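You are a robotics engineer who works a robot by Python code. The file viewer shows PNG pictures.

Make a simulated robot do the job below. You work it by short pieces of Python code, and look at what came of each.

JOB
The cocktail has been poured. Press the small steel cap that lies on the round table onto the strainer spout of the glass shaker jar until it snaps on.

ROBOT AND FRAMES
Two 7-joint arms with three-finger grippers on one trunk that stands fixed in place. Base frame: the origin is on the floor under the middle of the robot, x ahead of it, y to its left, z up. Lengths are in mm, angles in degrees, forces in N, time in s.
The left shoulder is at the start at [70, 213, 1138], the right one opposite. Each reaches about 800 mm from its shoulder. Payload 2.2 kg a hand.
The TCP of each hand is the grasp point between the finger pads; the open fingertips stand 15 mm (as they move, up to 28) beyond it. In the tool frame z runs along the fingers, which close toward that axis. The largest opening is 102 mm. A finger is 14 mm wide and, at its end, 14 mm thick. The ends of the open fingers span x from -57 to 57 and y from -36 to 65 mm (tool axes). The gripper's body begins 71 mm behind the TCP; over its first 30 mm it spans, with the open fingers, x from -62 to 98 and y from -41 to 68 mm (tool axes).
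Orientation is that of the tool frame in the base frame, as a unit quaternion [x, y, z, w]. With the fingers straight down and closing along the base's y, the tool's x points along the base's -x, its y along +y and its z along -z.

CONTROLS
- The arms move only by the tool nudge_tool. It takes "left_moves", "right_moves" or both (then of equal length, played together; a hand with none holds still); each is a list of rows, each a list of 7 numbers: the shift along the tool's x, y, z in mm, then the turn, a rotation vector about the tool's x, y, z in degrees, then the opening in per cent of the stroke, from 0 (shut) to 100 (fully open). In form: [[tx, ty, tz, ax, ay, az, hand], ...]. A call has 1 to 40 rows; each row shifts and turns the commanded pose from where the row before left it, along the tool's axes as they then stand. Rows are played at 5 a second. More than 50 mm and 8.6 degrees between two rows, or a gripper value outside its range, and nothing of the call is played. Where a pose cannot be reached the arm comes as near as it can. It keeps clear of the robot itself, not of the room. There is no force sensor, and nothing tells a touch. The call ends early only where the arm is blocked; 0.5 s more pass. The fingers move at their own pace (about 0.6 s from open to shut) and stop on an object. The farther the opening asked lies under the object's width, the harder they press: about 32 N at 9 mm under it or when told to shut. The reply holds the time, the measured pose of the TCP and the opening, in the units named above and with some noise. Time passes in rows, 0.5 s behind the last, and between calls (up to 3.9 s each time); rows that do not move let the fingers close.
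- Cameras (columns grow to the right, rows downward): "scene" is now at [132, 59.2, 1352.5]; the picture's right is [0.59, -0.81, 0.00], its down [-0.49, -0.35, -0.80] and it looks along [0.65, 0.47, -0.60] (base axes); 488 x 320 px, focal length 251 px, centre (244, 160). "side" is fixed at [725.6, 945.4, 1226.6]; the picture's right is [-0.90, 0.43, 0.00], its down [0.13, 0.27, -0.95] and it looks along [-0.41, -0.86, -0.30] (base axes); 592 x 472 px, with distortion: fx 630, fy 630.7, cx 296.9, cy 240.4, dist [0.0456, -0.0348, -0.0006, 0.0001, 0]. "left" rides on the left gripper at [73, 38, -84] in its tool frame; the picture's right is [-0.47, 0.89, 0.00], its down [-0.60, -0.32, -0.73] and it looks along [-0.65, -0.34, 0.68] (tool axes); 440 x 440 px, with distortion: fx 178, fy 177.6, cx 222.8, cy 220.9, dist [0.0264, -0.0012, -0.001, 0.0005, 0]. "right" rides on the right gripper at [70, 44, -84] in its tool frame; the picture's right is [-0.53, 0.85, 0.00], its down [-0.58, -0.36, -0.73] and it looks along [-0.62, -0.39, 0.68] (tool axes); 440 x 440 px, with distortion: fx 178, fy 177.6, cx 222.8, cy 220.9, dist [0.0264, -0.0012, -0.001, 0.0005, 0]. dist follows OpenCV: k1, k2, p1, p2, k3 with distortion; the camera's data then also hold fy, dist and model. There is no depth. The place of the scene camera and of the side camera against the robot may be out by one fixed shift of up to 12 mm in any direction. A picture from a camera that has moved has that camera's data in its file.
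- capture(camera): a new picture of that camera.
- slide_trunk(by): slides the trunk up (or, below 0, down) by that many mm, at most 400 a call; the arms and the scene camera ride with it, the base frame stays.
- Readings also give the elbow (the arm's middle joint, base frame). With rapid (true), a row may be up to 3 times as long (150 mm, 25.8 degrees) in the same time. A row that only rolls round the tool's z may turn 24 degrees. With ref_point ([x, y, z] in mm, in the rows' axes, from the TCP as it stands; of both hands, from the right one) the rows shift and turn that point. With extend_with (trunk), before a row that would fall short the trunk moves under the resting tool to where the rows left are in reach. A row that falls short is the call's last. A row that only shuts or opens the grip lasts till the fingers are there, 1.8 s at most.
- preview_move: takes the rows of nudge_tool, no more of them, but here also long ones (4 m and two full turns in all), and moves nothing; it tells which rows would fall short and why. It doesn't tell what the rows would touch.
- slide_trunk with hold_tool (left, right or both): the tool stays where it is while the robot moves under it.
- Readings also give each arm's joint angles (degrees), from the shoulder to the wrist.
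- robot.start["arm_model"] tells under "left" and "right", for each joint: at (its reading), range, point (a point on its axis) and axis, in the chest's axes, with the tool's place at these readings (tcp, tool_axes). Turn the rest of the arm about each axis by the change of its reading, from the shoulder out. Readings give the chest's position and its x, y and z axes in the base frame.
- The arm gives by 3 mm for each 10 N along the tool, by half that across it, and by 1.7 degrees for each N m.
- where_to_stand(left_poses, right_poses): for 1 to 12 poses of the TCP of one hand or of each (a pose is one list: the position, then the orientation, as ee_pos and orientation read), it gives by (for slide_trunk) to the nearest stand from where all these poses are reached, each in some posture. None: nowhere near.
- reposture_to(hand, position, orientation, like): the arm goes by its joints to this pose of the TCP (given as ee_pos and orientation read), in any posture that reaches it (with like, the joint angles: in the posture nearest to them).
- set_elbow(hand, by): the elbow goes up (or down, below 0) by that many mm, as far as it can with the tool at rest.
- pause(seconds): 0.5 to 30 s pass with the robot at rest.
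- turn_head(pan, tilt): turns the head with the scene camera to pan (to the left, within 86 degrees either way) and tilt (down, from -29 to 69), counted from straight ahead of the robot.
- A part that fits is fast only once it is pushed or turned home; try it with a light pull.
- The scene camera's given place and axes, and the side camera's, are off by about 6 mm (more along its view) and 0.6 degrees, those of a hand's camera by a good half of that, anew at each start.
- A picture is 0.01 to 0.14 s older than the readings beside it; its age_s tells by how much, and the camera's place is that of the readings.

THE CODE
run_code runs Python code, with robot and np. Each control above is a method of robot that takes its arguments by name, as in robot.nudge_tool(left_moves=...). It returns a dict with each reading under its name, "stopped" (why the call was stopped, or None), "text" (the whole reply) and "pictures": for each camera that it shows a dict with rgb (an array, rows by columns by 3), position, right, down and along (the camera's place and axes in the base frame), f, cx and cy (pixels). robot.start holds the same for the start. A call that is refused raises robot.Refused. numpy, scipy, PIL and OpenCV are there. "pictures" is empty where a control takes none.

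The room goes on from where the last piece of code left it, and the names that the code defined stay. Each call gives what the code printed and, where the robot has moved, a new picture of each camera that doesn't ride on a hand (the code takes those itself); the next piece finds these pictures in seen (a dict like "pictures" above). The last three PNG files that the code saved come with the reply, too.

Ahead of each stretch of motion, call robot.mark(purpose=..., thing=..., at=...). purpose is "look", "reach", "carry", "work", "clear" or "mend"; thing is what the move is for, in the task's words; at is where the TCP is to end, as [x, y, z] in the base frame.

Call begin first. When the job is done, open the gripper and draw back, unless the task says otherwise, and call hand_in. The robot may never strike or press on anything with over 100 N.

Request:
begin()

```text
The code runs in /workdir/runs/start0.
t: 0.0
left_ee_pos: [310.9, 468.9, 1108.6]
left_orientation: [0.0, 1.0, 0.0, 0.001]
left_finger_gap: 100.0
left_joint angles: [26.5, 116.5, -11.6, 105.7, 117.6, -99.1, 9.0]
left_elbow: [39.4, 486.0, 1265.7]
right_ee_pos: [438.4, 70.2, 1148.0]
right_orientation: [0.0, 1.0, 0.0, 0.0]
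right_finger_gap: 99.6
right_joint angles: [113.9, -2.1, -77.8, 67.0, -71.3, 108.8, -105.2]
right_elbow: [342.9, -174.4, 1261.2]
trunk travel left (down, up): [-675.0, 265.0]
chest position: [0.2, 0.1, 1138.1]
chest axes: [[1.0, 0.0002, 0.0], [-0.0002, 1.0, 0.0], [0.0, 0.0, 1.0]]
head pan, tilt: [35.8, 37.0]
at 0 s; pictures: scene, side
```

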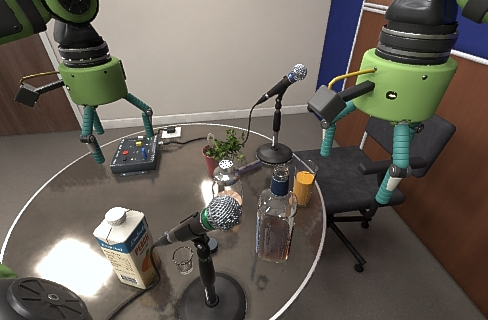

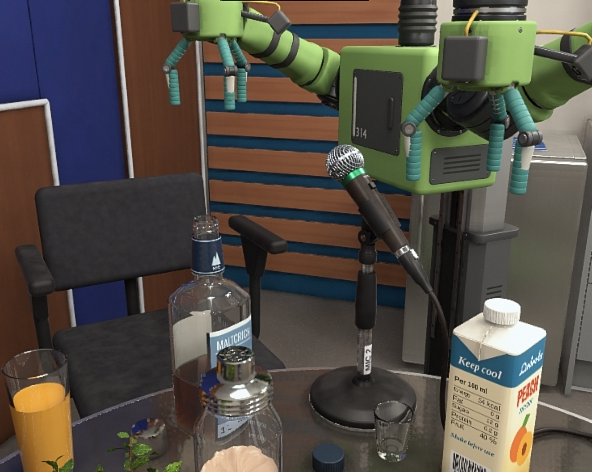

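```python
from PIL import Image
import cv2, json
print(robot.start.keys())
P=robot.start['pictures']
for k,v in P.items(): print(k,{a:b for a,b in v.items() if a!='rgb'})
def save(p,name,s=2,box=None):
    im=Image.fromarray(np.array(p['rgb'],dtype=np.uint8))
    if box: im=im.crop(box)
    im.resize((int(im.width*s),int(im.height*s)),Image.BICUBIC).save(name)
save(P['scene'],'scene.png',3)
L=robot.capture(camera='left'); R=robot.capture(camera='right')
L=L['pictures']['left'];R=R['pictures']['right']
save(L,'l.png');save(R,'r.png')
for v in (L,R): print({a:b for a,b in v.items() if a!='rgb'})
print(robot.start['arm_model'])
```

```text
dict_keys(['stopped', 'text', 't', 'left_ee_pos', 'left_orientation', 'left_finger_gap', 'left_joint angles', 'left_elbow', 'right_ee_pos', 'right_orientation', 'right_finger_gap', 'right_joint angles', 'right_elbow', 'trunk travel left (down, up)', 'chest position', 'chest axes', 'head pan, tilt', 'pictures', 'arm_model'])
scene {'position': array([ 132. ,   59.2, 1352.5]), 'right': array([ 0.5852, -0.8109,  0.    ]), 'down': array([-0.4882, -0.3523, -0.7984]), 'along': array([ 0.6474,  0.4673, -0.6021]), 'f': 251.0, 'cx': 244.0, 'cy': 160.0, 'age_s': 0.046}
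right {'position': array([ 367.4,  114.5, 1232.9]), 'right': array([ 5.338e-01,  8.455e-01, -1.000e-04]), 'down': array([ 0.5762, -0.3636,  0.732 ]), 'along': array([ 0.6189, -0.3908, -0.6814]), 'f': 178.0, 'cx': 222.8, 'cy': 220.9, 'fy': 177.6, 'dist': array([ 0.0264, -0.0012, -0.001 ,  0.0005,  0.    ]), 'model': 'radial', 'age_s': 0.038}
left {'position': array([ 236.2,  507. , 1193.5]), 'right': array([0.4655, 0.8851, 0.001 ]), 'down': array([ 0.6043, -0.3186,  0.7302]), 'along': array([ 0.6466, -0.3393, -0.6831]), 'f': 178.0, 'cx': 222.8, 'cy': 220.9, 'fy': 177.6, 'dist': array([ 0.0264, -0.0012, -0.001 ,  0.0005,  0.    ]), 'model': 'radial', 'age_s': 0.038}
side {'position': array([ 725.6,  945.4, 1226.6]), 'right': array([-0.901 ,  0.4338,  0.    ]), 'down': array([ 0.1315,  0.2732, -0.9529]), 'along': array([-0.4133, -0.8586, -0.3032]), 'f': 630.0, 'cx': 296.9, 'cy': 240.4, 'fy': 630.7, 'dist': array([ 0.0456, -0.0348, -0.0006,  0.0001,  0.    ]), 'model': 'radial', 'age_s': 0.086}
{'position': array([ 236.2,  507. , 1193.5]), 'right': array([0.4655, 0.8851, 0.001 ]), 'down': array([ 0.6043, -0.3186,  0.7302]), 'along': array([ 0.6466, -0.3393, -0.6831]), 'f': 178.0, 'cx': 222.8, 'cy': 220.9, 'fy': 177.6, 'dist': array([ 0.0264, -0.0012, -0.001 ,  0.0005,  0.    ]), 'model': 'radial', 'age_s': 0.038}
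{'position': array([ 367.4,  114.5, 1232.9]), 'right': array([ 5.338e-01,  8.455e-01, -1.000e-04]), 'down': array([ 0.5762, -0.3636,  0.732 ]), 'along': array([ 0.6189, -0.3908, -0.6814]), 'f': 178.0, 'cx': 222.8, 'cy': 220.9, 'fy': 177.6, 'dist': array([ 0.0264, -0.0012, -0.001 ,  0.0005,  0.    ]), 'model': 'radial', 'age_s': 0.038}
{'left': {'at': [26.52, 116.47, -11.63, 105.67, 117.62, -99.09, 9.02], 'range': [[-66.0, 170.0], [-23.0, 147.0], [-147.0, 147.0], [2.0, 144.0], [-164.0, 164.0], [-115.0, 115.0], [-172.0, 172.0]], 'point': [[70.0, 146.2, 0.0], [70.0, 213.3, 0.0], [52.0, 294.3, 36.1], [37.5, 485.8, 128.2], [126.3, 497.5, 155.5], [310.9, 468.1, 185.4], [310.9, 468.1, 130.4]], 'axis': [[0.0, -1.0, 0.0], [0.8948, 0.0, 0.4466], [0.1991, -0.8951, -0.3989], [0.2111, 0.4366, -0.8745], [-0.9752, 0.1553, -0.1579], [-0.1571, -0.9876, -0.0008], [-0.0001, -0.0008, 1.0]], 'slides': [False, False, False, False, False, False, False], 'tcp': [310.9, 468.2, -28.1], 'tool_axes': [[-1.0, 0.0004, -0.0001], [0.0004, 1.0, 0.0008], [0.0001, 0.0008, -1.0]]}, 'right': {'at': [113.9, -2.11, -77.84, 66.97, -71.33, 108.79, -105.24], 'range': [[-66.0, 170.0], [-23.0, 147.0], [-147.0, 147.0], [2.0, 144.0], [-164.0, 164.0], [-115.0, 115.0], [-172.0, 172.0]], 'point': [[70.0, -146.2, 0.0], [70.0, -213.3, 0.0], [152.7, -210.0, 36.6], [342.2, -174.1, 127.2], [389.8, -102.8, 164.6], [436.9, 70.2, 225.6], [436.9, 70.2, 170.6]], 'axis': [[0.0, -1.0, 0.0], [0.4052, 0.0, -0.9143], [0.9136, 0.0368, 0.4049], [-0.389, -0.2105, 0.8969], [0.2487, 0.9134, 0.3222], [-0.9649, 0.2627, 0.0001], [-0.0001, 0.0001, -1.0]], 'slides': [False, False, False, False, False, False, False], 'tcp': [436.9, 70.2, 12.1], 'tool_axes': [[-1.0, -0.0002, 0.0001], [-0.0002, 1.0, 0.0001], [-0.0001, 0.0001, -1.0]]}}
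at 0 s; pictures: scene.png, l.png, r.png
```

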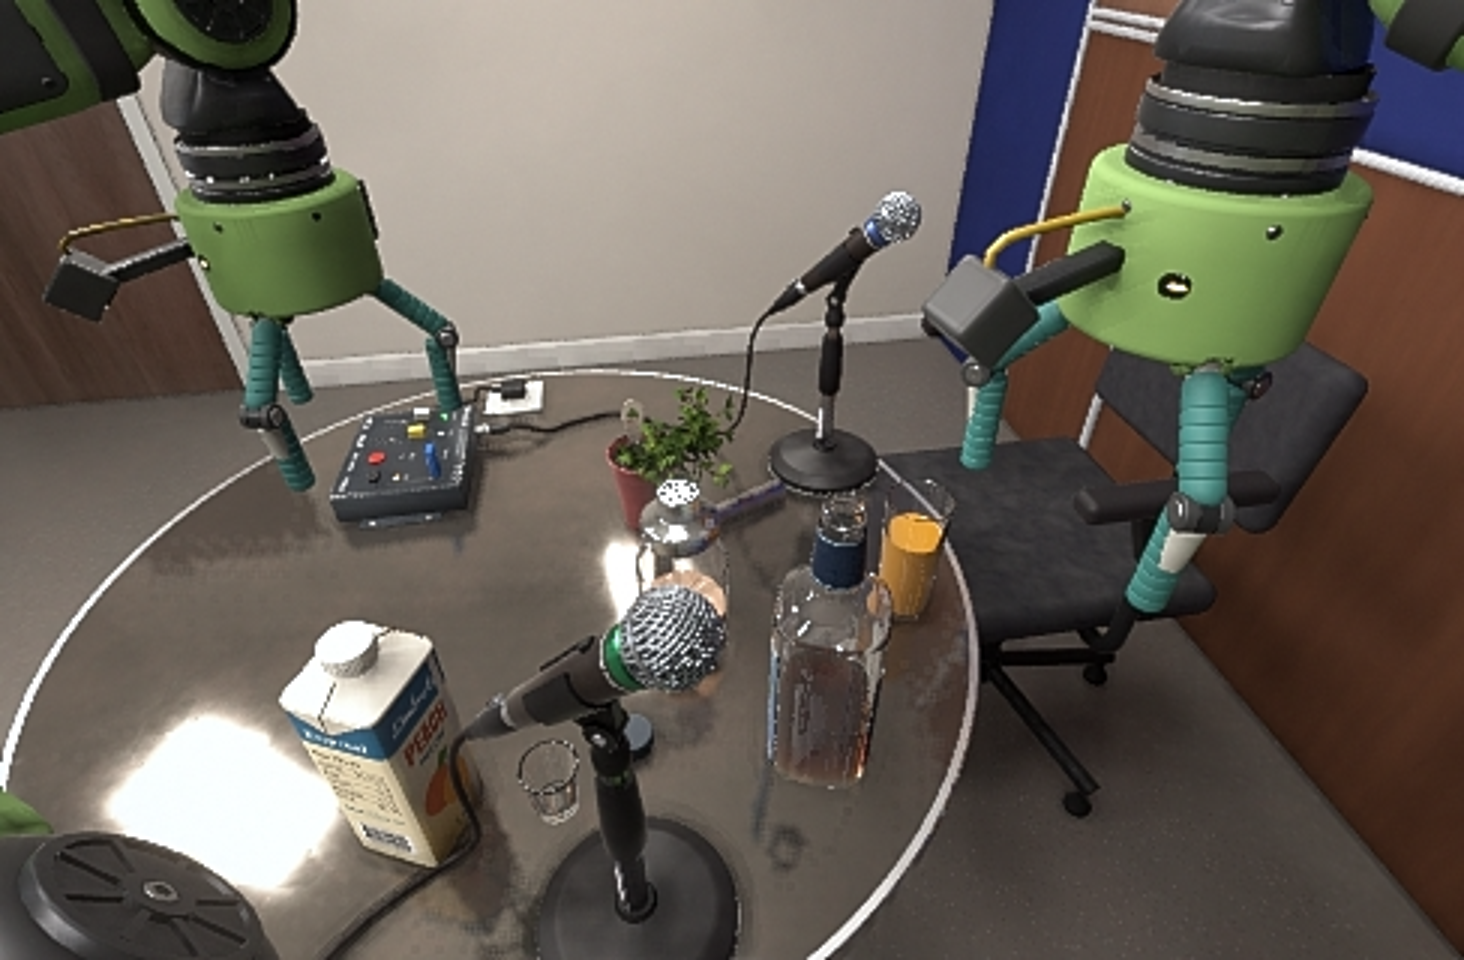

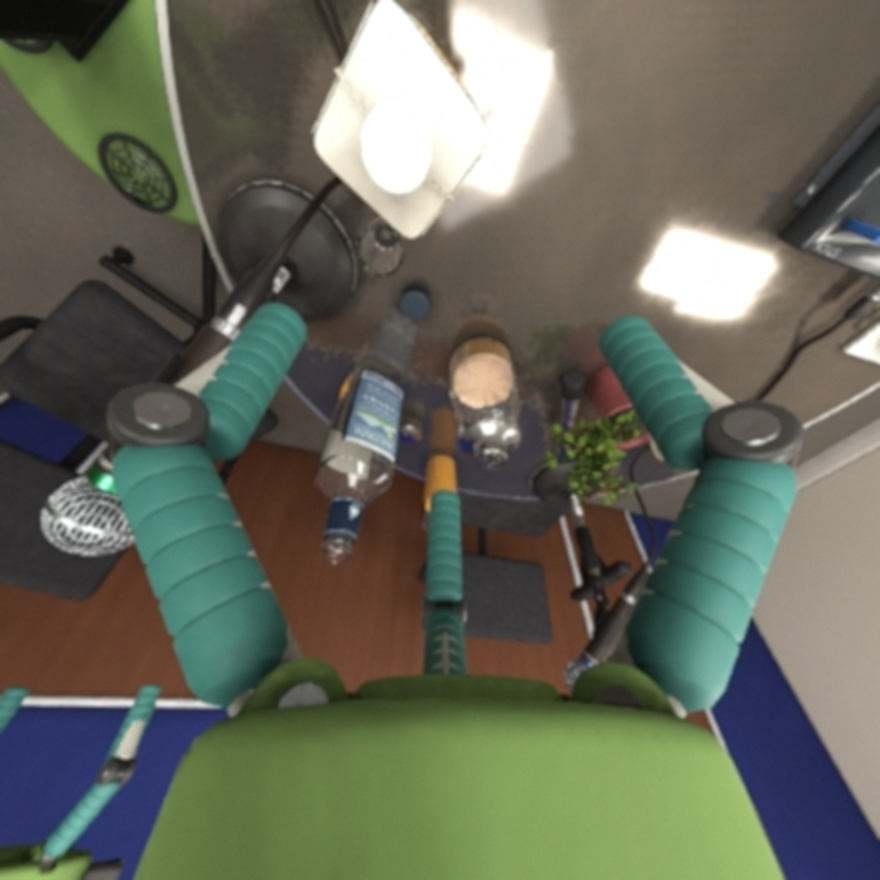

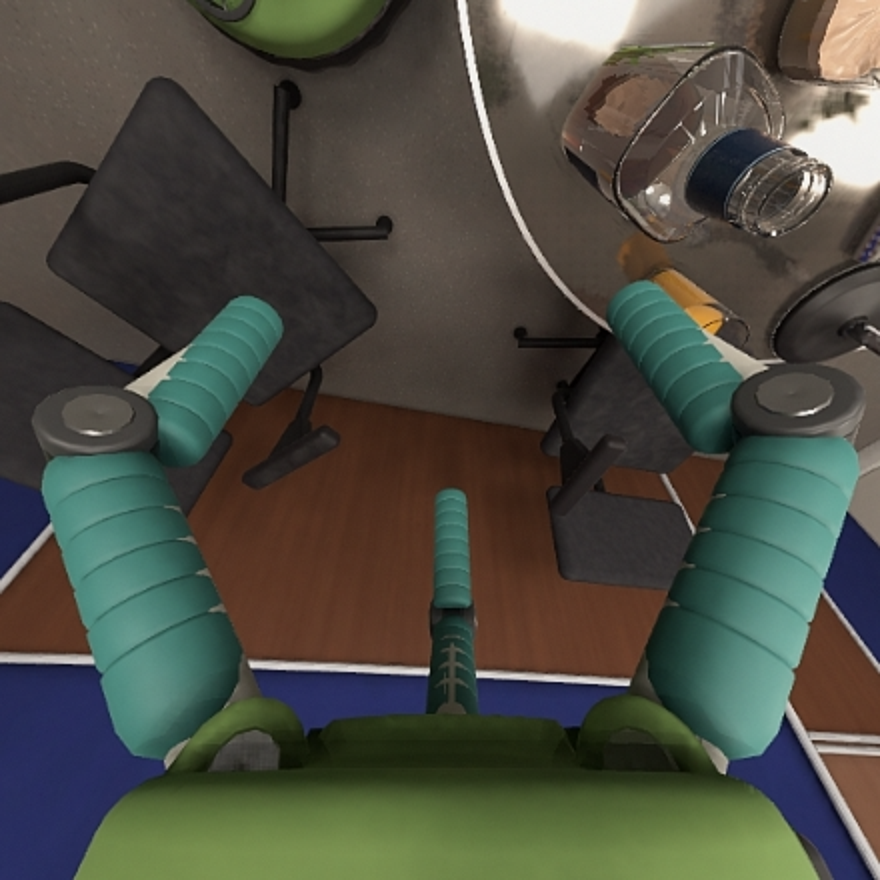

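```python
S=P['side']; C=P['scene']
save(S,'a.png',4,(0,200,330,472))
save(L,'b.png',7,(140,120,320,290))
save(C,'c.png',6,(160,130,340,300))
```

```text
at 0 s; pictures: a.png, b.png, c.png
```

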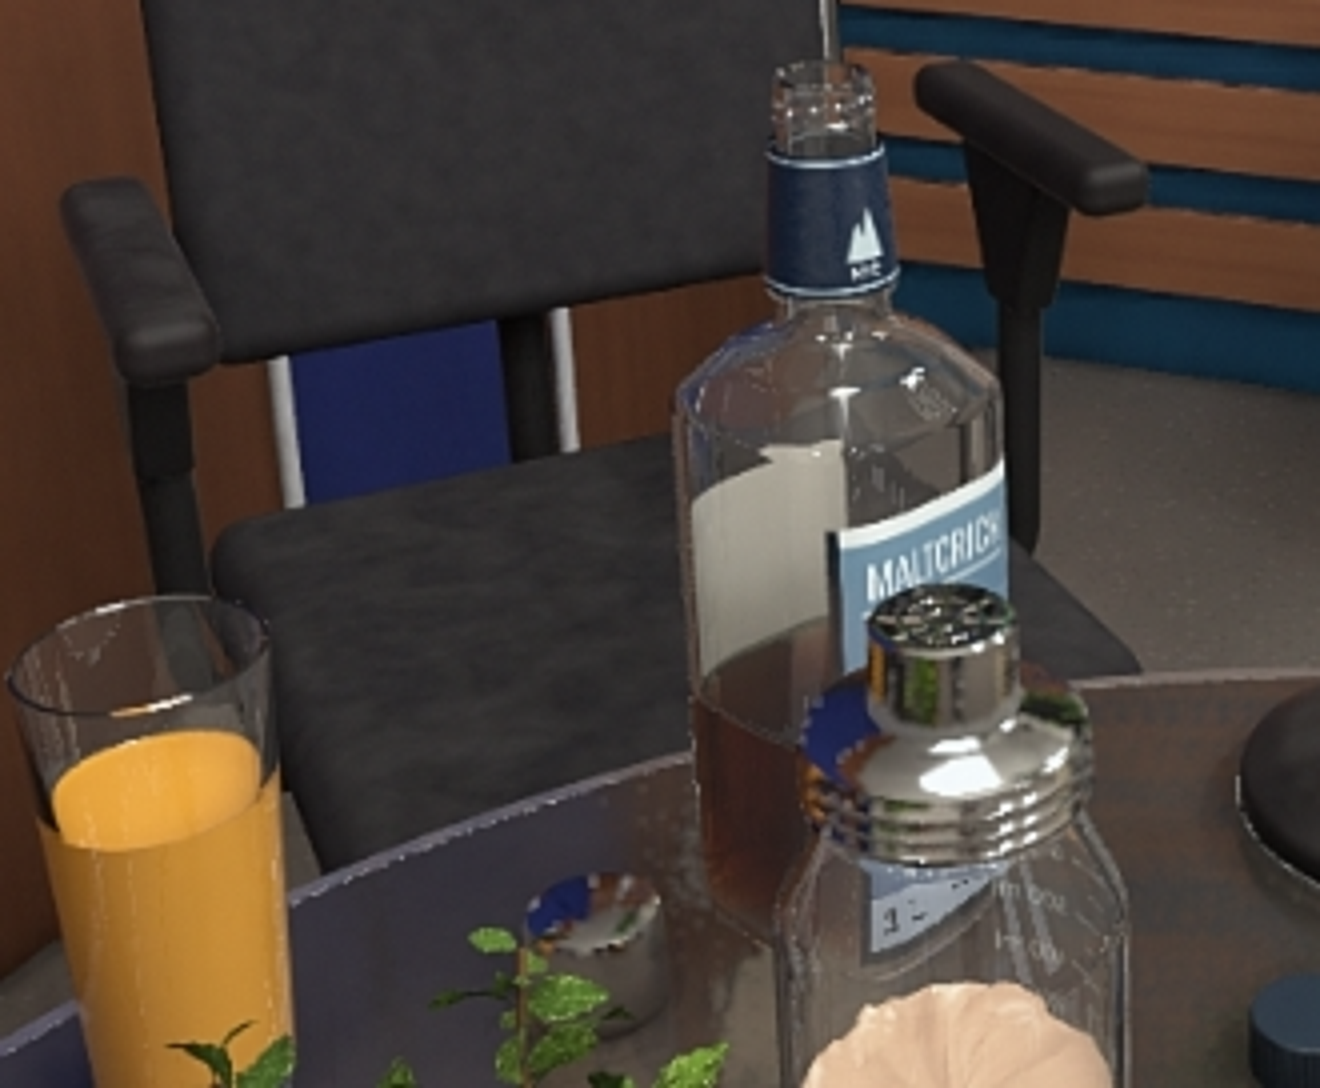

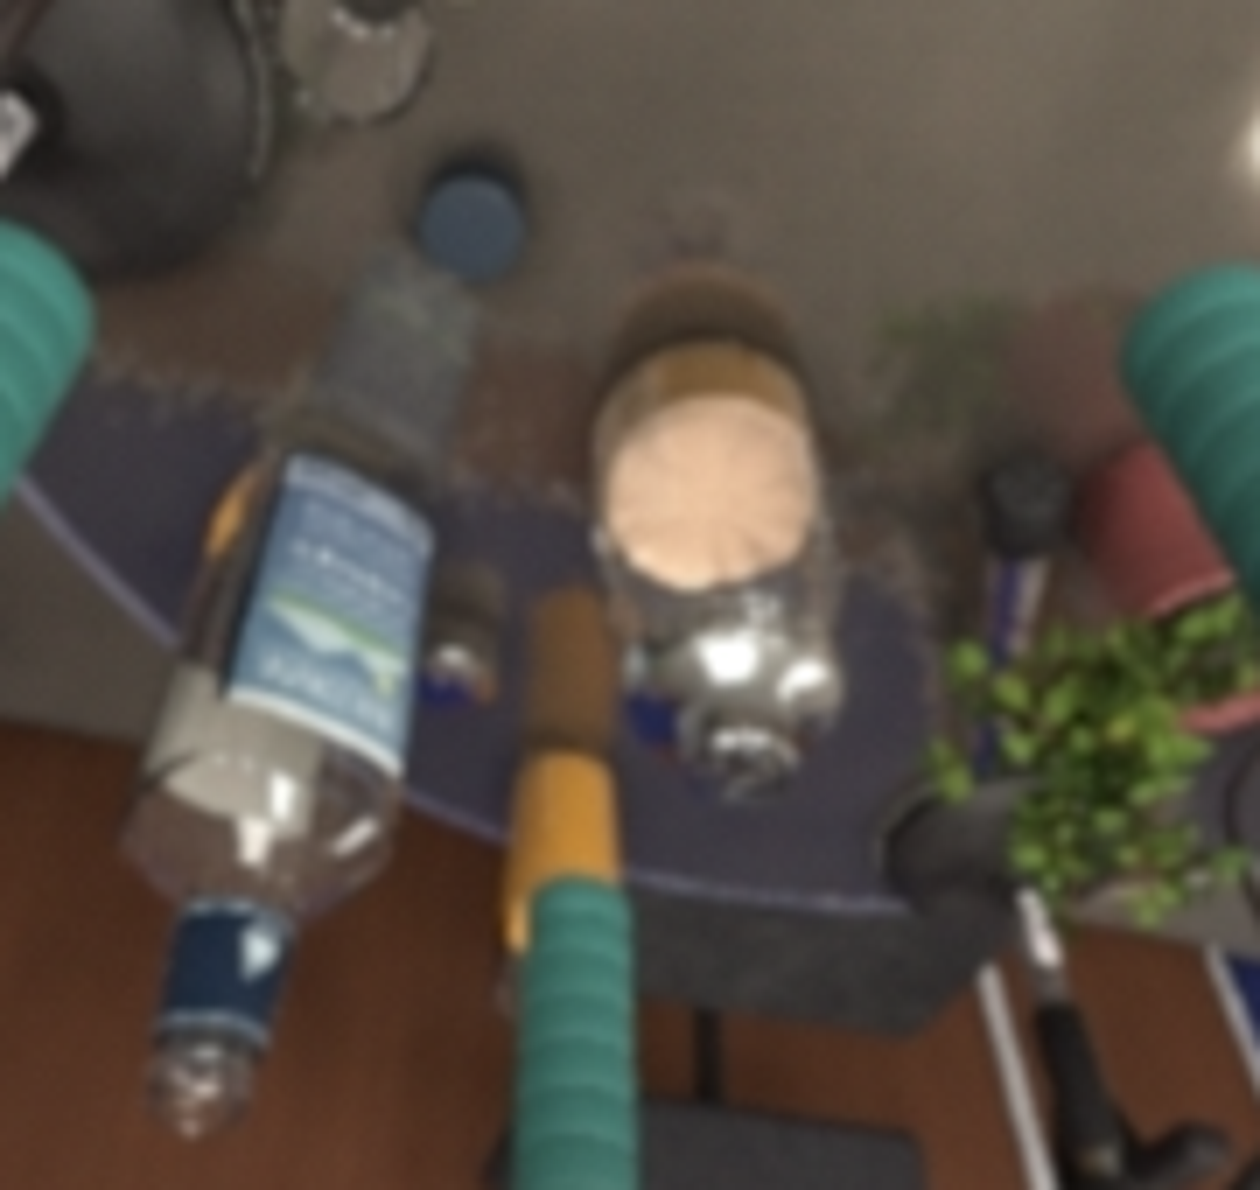

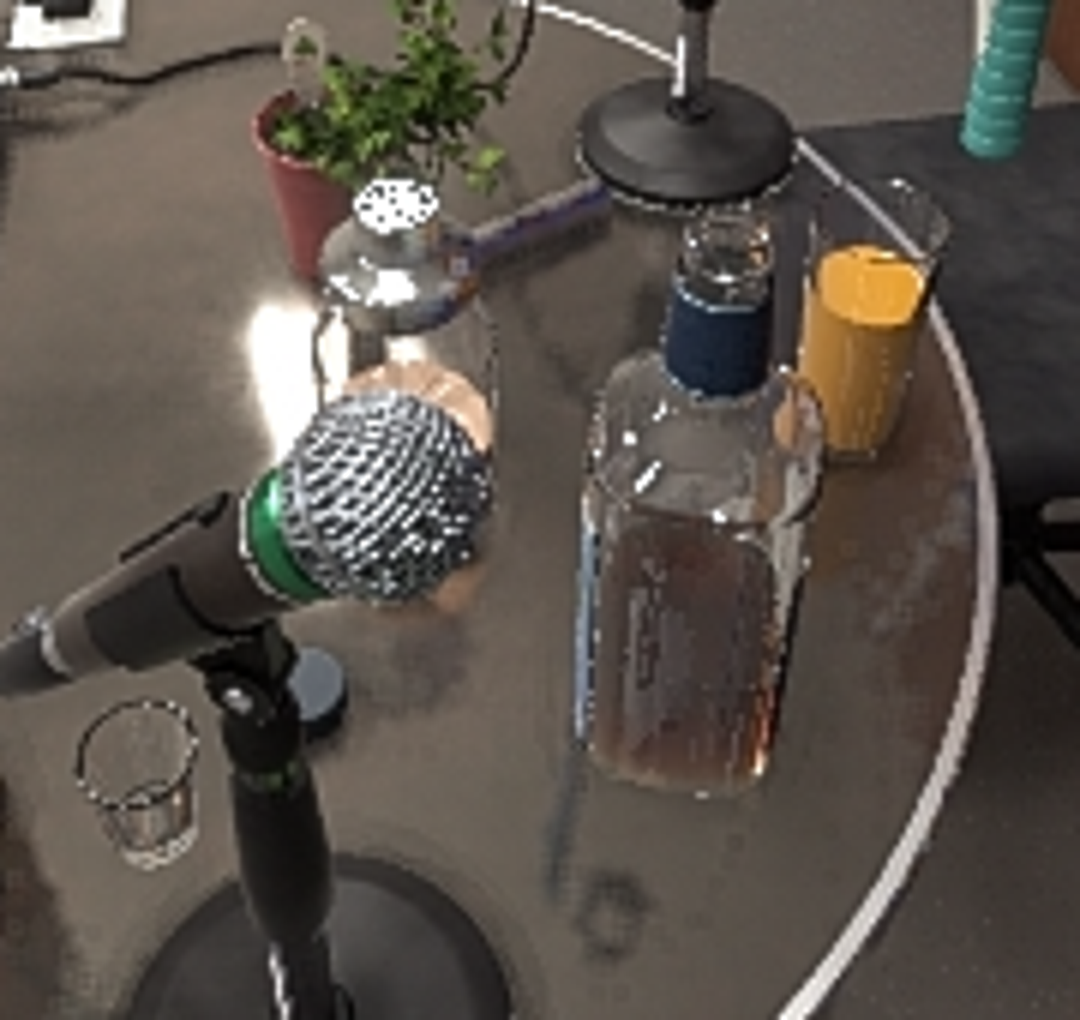

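```python
from scipy.spatial.transform import Rotation as Rot
from scipy.optimize import least_squares
np.set_printoptions(precision=1,suppress=True)
def KD(p):
    K=np.array([[p['f'],0,p['cx']],[0,p.get('fy',p['f']),p['cy']],[0,0,1.]])
    return K,np.array(p.get('dist',np.zeros(5)),float)
def RM(p): 
    M=np.array([p['right'],p['down'],p['along']],float)
    u,s,v=np.linalg.svd(M); return u@v
def ray(p,uv):
    K,D=KD(p)
    x=cv2.undistortPoints(np.array([[uv]],float),K,D)[0,0]
    d=RM(p).T@np.array([x[0],x[1],1]); return np.array(p['position'],float),d/np.linalg.norm(d)
def proj(p,X):
    K,D=KD(p); X=np.atleast_2d(X).astype(float)
    c=(X-np.array(p['position']))@RM(p).T
    return cv2.projectPoints(c,np.zeros(3),np.zeros(3),K,D)[0][:,0]
def tri(*obs):
    A=np.zeros((3,3));b=np.zeros(3);rs=[]
    for p,uv in obs:
        o,d=ray(p,uv);M=np.eye(3)-np.outer(d,d);A+=M;b+=M@o;rs.append((o,M))
    X=np.linalg.solve(A,b)
    return X,np.array([np.linalg.norm(M@(X-o)) for o,M in rs])
def onz(p,uv,z):
    o,d=ray(p,uv);return o+d*(z-o[2])/d[2]
a=lambda x,y:(x/4-.5,200+y/4-.5)
b=lambda x,y:(140+x/7-.5,120+y/7-.5)
c=lambda x,y:(160+x/6-.5,130+y/6-.5)
h2=lambda x,y:(x/2-.5,y/2-.5)
h3=lambda x,y:(x/3-.5,y/3-.5)
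print('spout',tri((S,a(942,615)),(C,c(397,205)),(L,b(740,765))))
print('bottle top',tri((S,a(823,75)),(C,c(728,240)),(L,b(198,1095)),(R,h2(790,195))))
print('bluecap',tri((S,(328,453)),(C,c(308,685)),(L,b(472,228))))
print('cap top',tri((S,a(592,912)),(L,b(458,675))))
print('juice top',tri((S,a(140,655)),(C,c(880,222))))
print('mic1',tri((S,(345,162)),(C,h3(672,637)),(L,h2(88,517))))
print('mic2',tri((C,h3(897,216)),(L,h2(578,672))))
print('carton',tri((S,(502,305)),(C,h3(345,645)),(L,h2(396,150))))
print('shot',tri((S,(393,410)),(C,h3(548,765))))
print('micbase',tri((S,(364,380)),(C,h3(636,905))))
print('mic2base',tri((C,c(690,105)),(R,h2(858,332))))
```

```text
spout (array([536.1, 411.4, 931.7]), array([1.8, 4.7, 4.5]))
bottle top (array([ 503.8,  232.9, 1018.9]), array([2.4, 3.8, 2.6, 3.1]))
bluecap (array([409.8, 373.8, 751.5]), array([2.1, 3.8, 3.6]))
cap top (array([596.2, 247.7, 761.4]), array([1.9, 1.9]))
juice top (array([715.6, 252.5, 884.8]), array([1.3, 1.3]))
mic1 (array([ 308.4,  224.8, 1074.4]), array([2.8, 3.8, 3. ]))
mic2 (array([ 889.5,  390.1, 1085.5]), array([10.3, 10.3]))
carton (array([253.5, 471.6, 954.8]), array([2.9, 2. , 3.1]))
shot (array([328.6, 389.5, 795.3]), array([0.7, 0.7]))
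micbase (array([296.3, 269.1, 765.6]), array([1.9, 1.9]))
mic2base (array([925.3, 470.5, 752.4]), array([2.5, 2.5]))
at 0 s; pictures: none, as the robot has not moved
```

```python
AM=robot.start['arm_model']
def fk(q,side='left',chest=np.array([0.2,0.1,1138.1])):
    m=AM[side];Rm=np.eye(3);t=np.zeros(3);pts=[];axs=[];Ts=[]
    for i in range(7):
        p=np.array(m['point'][i]);ax=np.array(m['axis'][i]);ax=ax/np.linalg.norm(ax)
        pts.append(Rm@p+t+chest);axs.append(Rm@ax)
        r=Rot.from_rotvec(ax*np.radians(q[i]-m['at'][i])).as_matrix()
        t=Rm@(p-r@p)+t;Rm=Rm@r;Ts.append((Rm.copy(),t+chest))
    return np.array(pts),np.array(axs),Rm@np.array(m['tcp'])+t+chest,Rm@np.array(m['tool_axes']).T,Ts
def overlay(p,name,s,box,sets):
    im=Image.fromarray(np.array(p['rgb'],dtype=np.uint8)).crop(box)
    im=np.array(im.resize((int(im.width*s),int(im.height*s)),Image.BICUBIC))
    for X,col in sets:
        X=np.atleast_2d(X); ok=((X-p['position'])@np.array(p['along']))>10
        if not ok.any(): continue
        for u in proj(p,X[ok]):
            if np.abs(u).max()<5000: cv2.circle(im,(int(round((u[0]+.5-box[0])*s)),int(round((u[1]+.5-box[1])*s))),1,col,-1)
    Image.fromarray(im).save(name)
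def circ(c,r,n=60,ax=(0,0,1)):
    ax=np.array(ax,float);ax/=np.linalg.norm(ax);u=np.cross(ax,[0.3,0.9,0.1]);u/=np.linalg.norm(u);v=np.cross(ax,u)
    t=np.linspace(0,2*np.pi,n,endpoint=False)
    return np.array(c)+r*(np.outer(np.cos(t),u)+np.outer(np.sin(t),v))
sets=[]
for sd in ('left','right'):
    pts,axs,tcp,Rt,_=fk(AM[sd]['at'],sd)
    print(sd,pts,tcp)
    for i in range(1,6): sets.append((np.linspace(pts[i],pts[i+1],30),(255,0,0)))
    sets.append((circ(tcp+[0,0,71],43),(255,255,0)));sets.append((circ(tcp+[0,0,120],43),(255,255,0)))
    sets.append((circ(pts[5],40,ax=axs[5]),(0,255,255)))
    sets.append((circ(pts[4],40,ax=axs[4]),(0,255,255)))
    sets.append((circ(pts[2],40,ax=axs[2]),(0,255,255)))
    sets.append((circ(pts[3],40,ax=axs[3]),(0,255,255)))
overlay(S,'a.png',2.5,(0,0,592,472),sets)
overlay(C,'c.png',3,(0,0,488,320),sets)
# table edge
eC=[h3(*u) for u in [(5,790),(100,585),(270,460),(600,372),(700,380),(800,413),(950,545),(975,680),(945,800),(870,910),(815,957)]]
eR=[h2(*u) for u in [(463,5),(475,100),(500,185),(545,265),(600,320)]]
eL=[h2(*u) for u in [(163,5),(170,100),(190,200),(215,285),(320,412),(480,497),(860,390)]]
eS=[a(300,895),a(500,820),a(680,760),a(1100,680),a(1250,672),a(10,1050)]
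def res(x):
    return [np.linalg.norm(onz(p,u,x[2])[:2]-x[:2])-x[3] for p,e in ((C,eC),(R,eR),(L,eL),(S,eS)) for u in e]
r=least_squares(res,[600,600,735,450],loss='soft_l1');print(r.x,r.fun)
```

```text
left [[  70.2  146.3 1138.1]
 [  70.2  213.4 1138.1]
 [  52.2  294.4 1174.2]
 [  37.7  485.9 1266.3]
 [ 126.5  497.6 1293.6]
 [ 311.1  468.2 1323.5]
 [ 311.1  468.2 1268.5]] [ 311.1  468.3 1110. ]
right [[  70.2 -146.1 1138.1]
 [  70.2 -213.2 1138.1]
 [ 152.9 -209.9 1174.7]
 [ 342.4 -174.  1265.3]
 [ 390.  -102.7 1302.7]
 [ 437.1   70.3 1363.7]
 [ 437.1   70.3 1308.7]] [ 437.1   70.3 1150.2]
[506.9 615.8 732.7 498.4] [ -9.1   2.2  -7.4   1.8   6.1   0.2   3.6  -1.2  -0.9  -2.7  -6.5   1.8
   6.1   6.    1.2  -1.7  -2.3   2.3   7.1  18.   -3.4   6.9 -25.6  -1.9
  -4.5  -1.9   1.4   0.6  -5. ]
at 0 s; pictures: a.png, c.png
```

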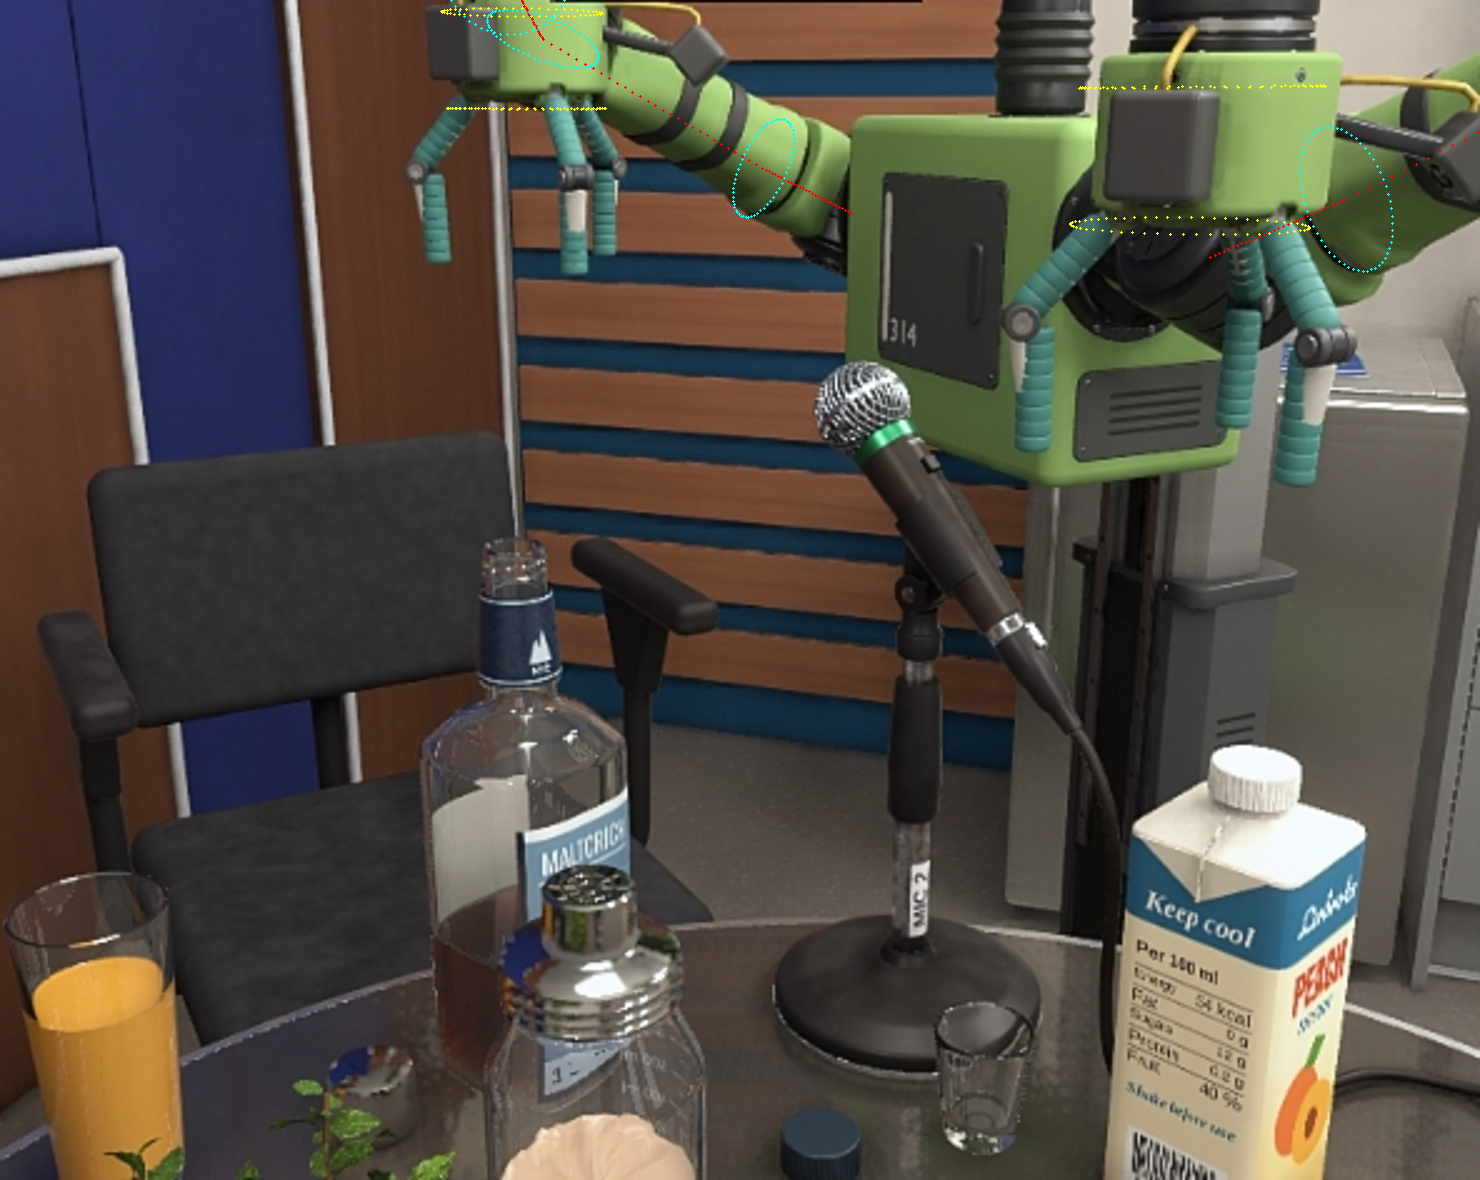

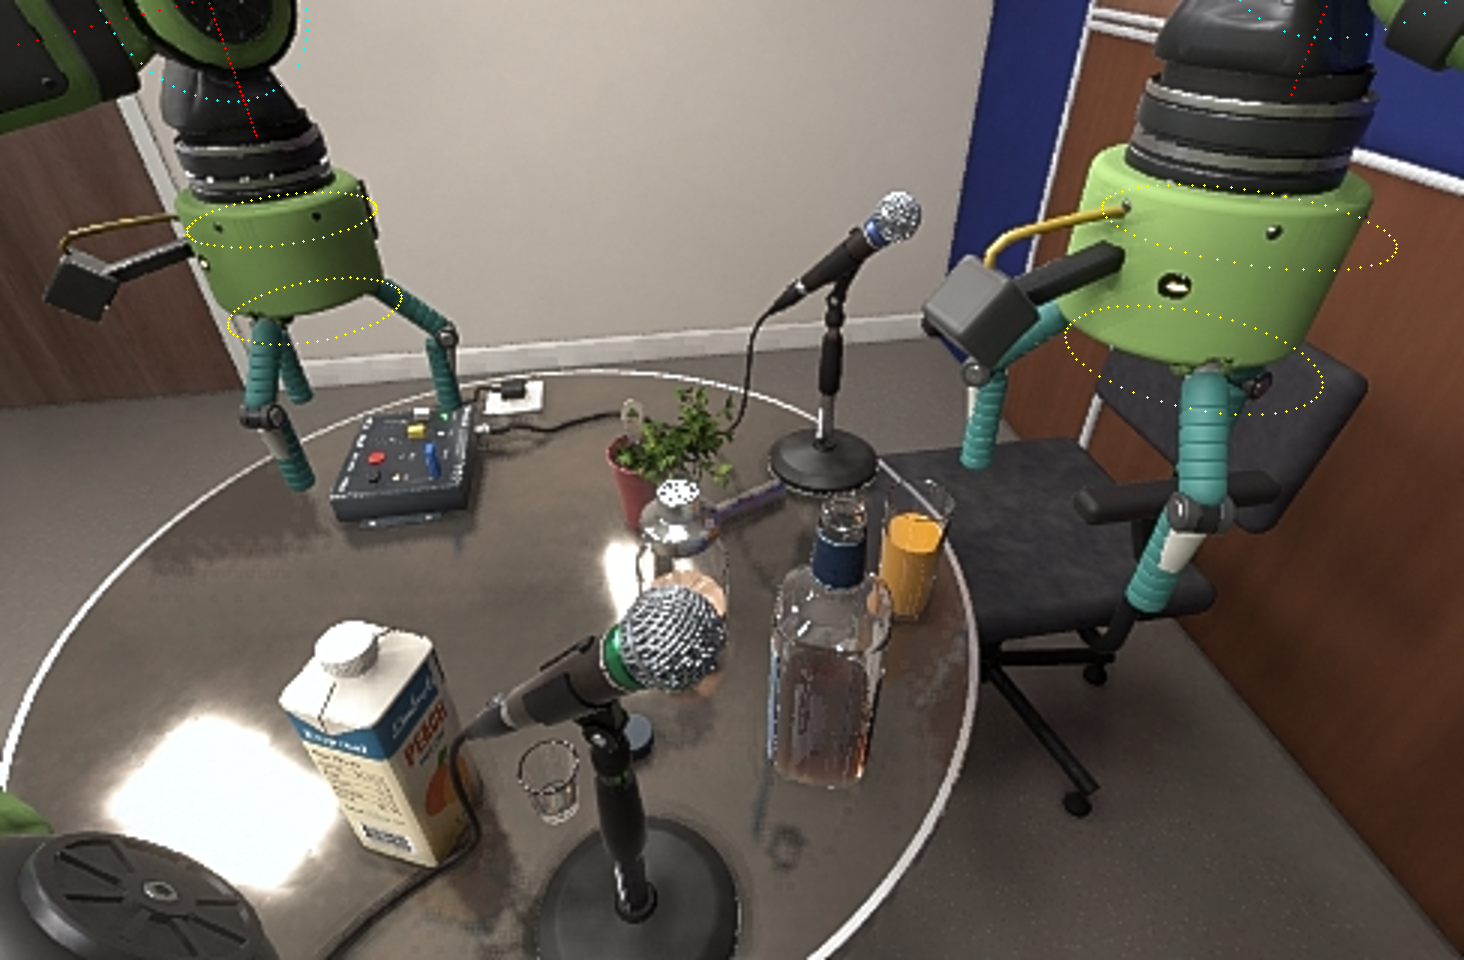

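```python
def grid(p,name,s,box,step=10):
    im=Image.fromarray(np.array(p['rgb'],dtype=np.uint8)).crop(box)
    im=np.array(im.resize((int(im.width*s),int(im.height*s)),Image.BICUBIC))
    for x in range((box[0]//step+1)*step,box[2],step):
        X=int((x+.5-box[0])*s);cv2.line(im,(X,0),(X,8),(255,255,0),1);cv2.putText(im,str(x),(X-12,20),0,0.4,(255,255,0),1)
    for y in range((box[1]//step+1)*step,box[3],step):
        Y=int((y+.5-box[1])*s);cv2.line(im,(0,Y),(8,Y),(255,255,0),1);cv2.putText(im,str(y),(10,Y+4),0,0.4,(255,255,0),1)
    Image.fromarray(im).save(name)
def avg(cam,n=6):
    ps=[robot.capture(camera=cam)['pictures'][cam] for i in range(n)]
    p=dict(ps[0]);p['rgb']=np.mean([np.array(q['rgb'],float) for q in ps],0).round().astype(np.uint8)
    for k in ('position','right','down','along'): p[k]=np.mean([q[k] for q in ps],0)
    return p
S=avg('side');C=avg('scene');L=avg('left');R=avg('right')
grid(S,'a.png',3.4,(150,0,592,210),20)
grid(R,'b.png',6,(260,0,440,200))
grid(S,'c.png',8,(110,330,300,472))
```

```text
at 0 s; pictures: a.png, b.png, c.png
```

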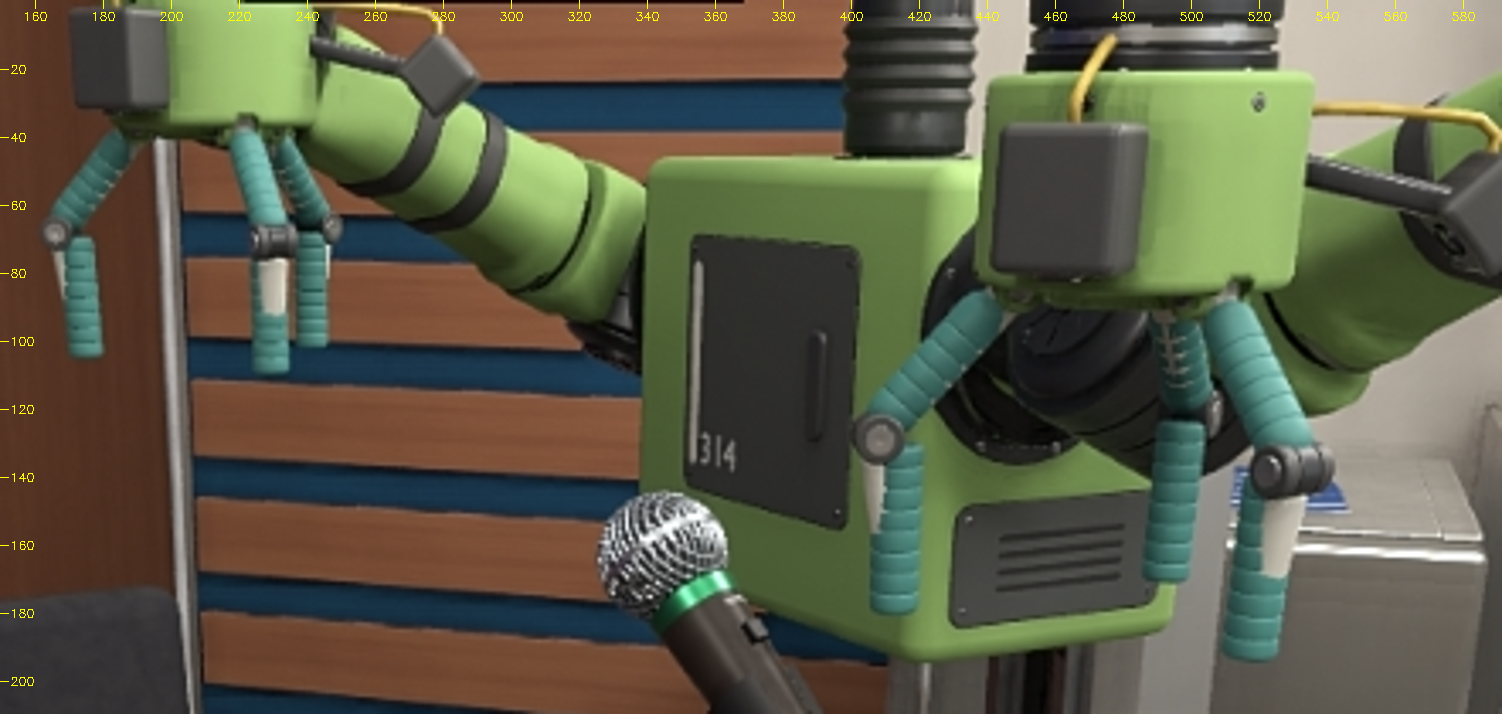

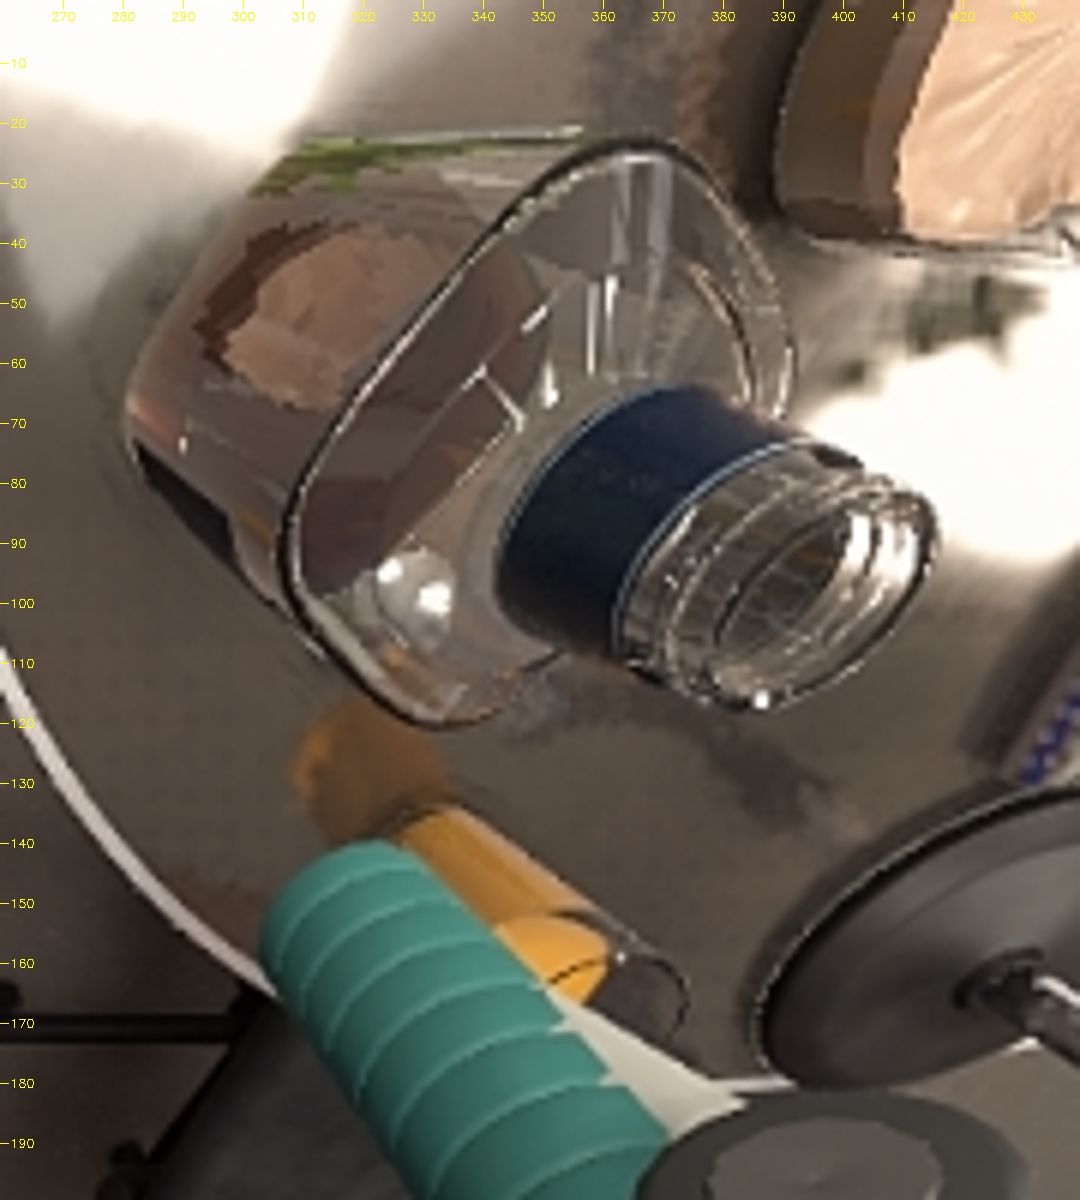

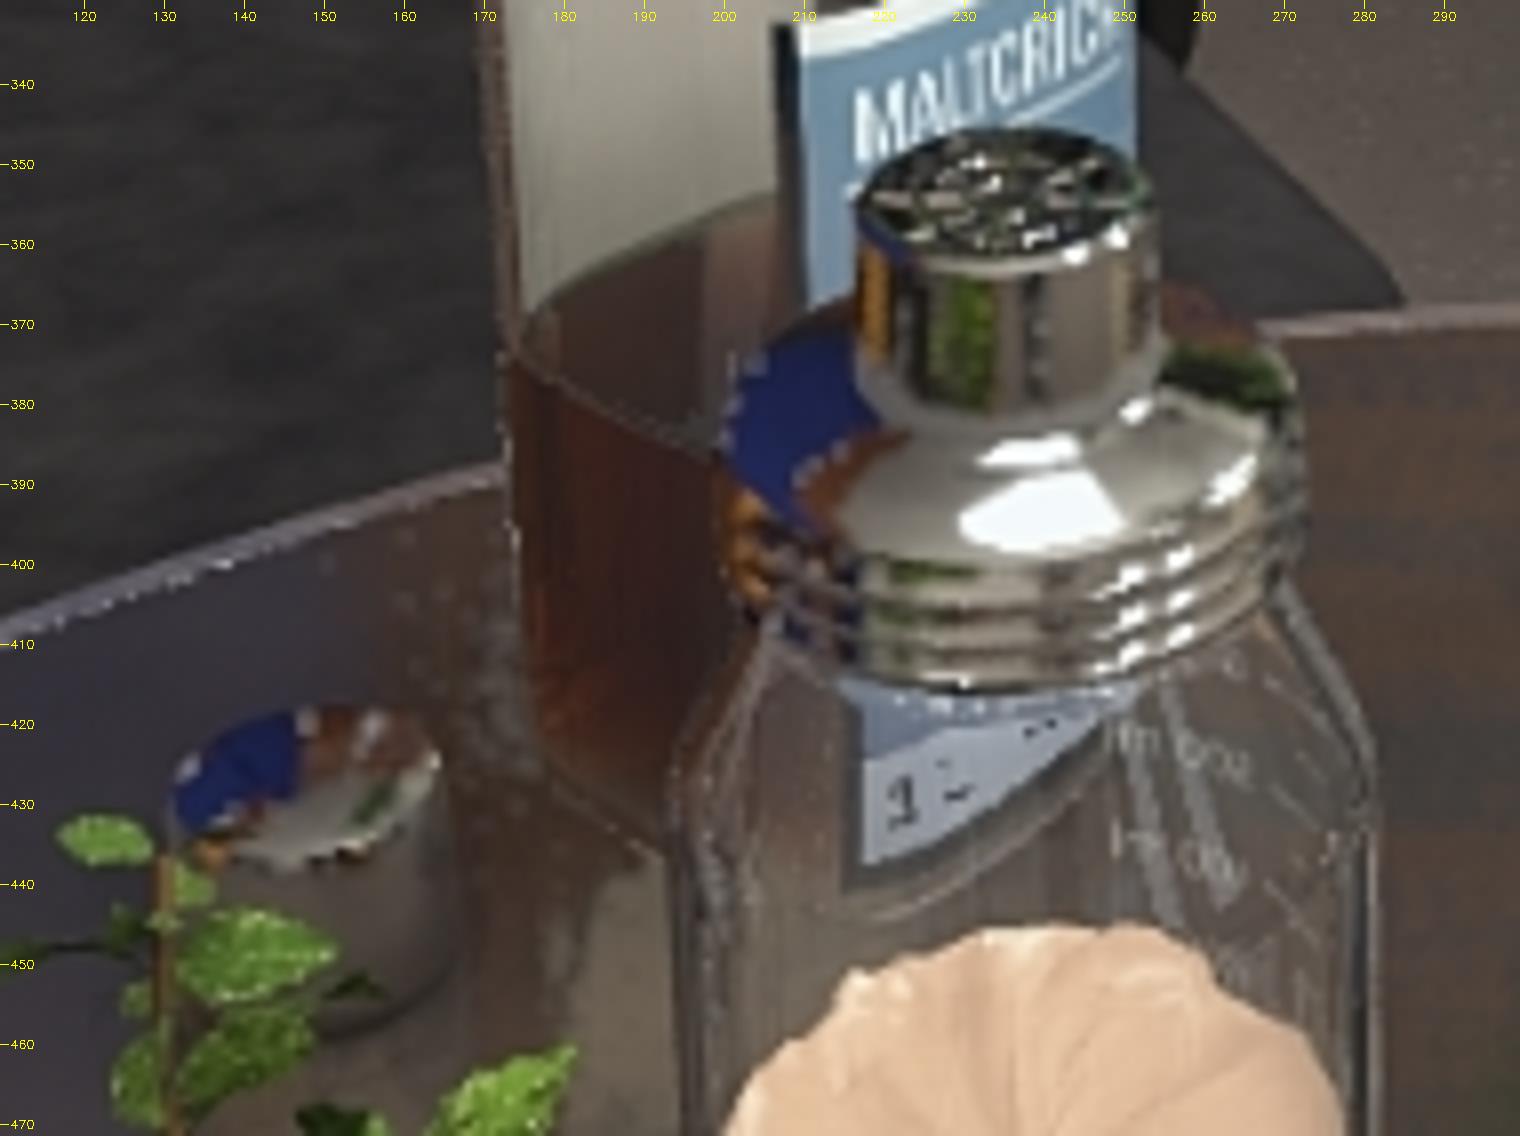

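```python
st=robot.start
def tool(rd,sd): return np.array(rd[sd+'_ee_pos'],float),Rot.from_quat(rd[sd+'_orientation']).as_matrix()
def tips(pos,Rt,r=57.5,z=15): return [pos+Rt@np.array([r*np.cos(t),r*np.sin(t),z]) for t in np.radians([90,210,330])]
rs=[robot.capture(camera='left') for i in range(8)]
print(rs[0].keys())
if 'left_ee_pos' in rs[0]:
    print(np.array([r['left_ee_pos'] for r in rs]))
TL=tips(*tool(st,'left'));TR=tips(*tool(st,'right'))
overlay(L,'a.png',3,(100,100,360,330),[(circ(t,7,24),(255,0,0)) for t in TL])
overlay(R,'b.png',3,(100,100,360,330),[(circ(t,7,24),(255,0,0)) for t in TR])
overlay(C,'c.png',4,(60,100,420,220),[(circ(t,7,24),(255,0,0)) for t in TR+TL])
print(proj(S,np.array(TL+TR)))
```

```text
dict_keys(['stopped', 'text', 'taken', 'pictures'])
[[509.5 193.5]
 [407.6 180.3]
 [486.3 171.6]
 [225.6 112.3]
 [172.1 107.8]
 [237.7 105. ]]
at 0 s; pictures: a.png, b.png, c.png
```

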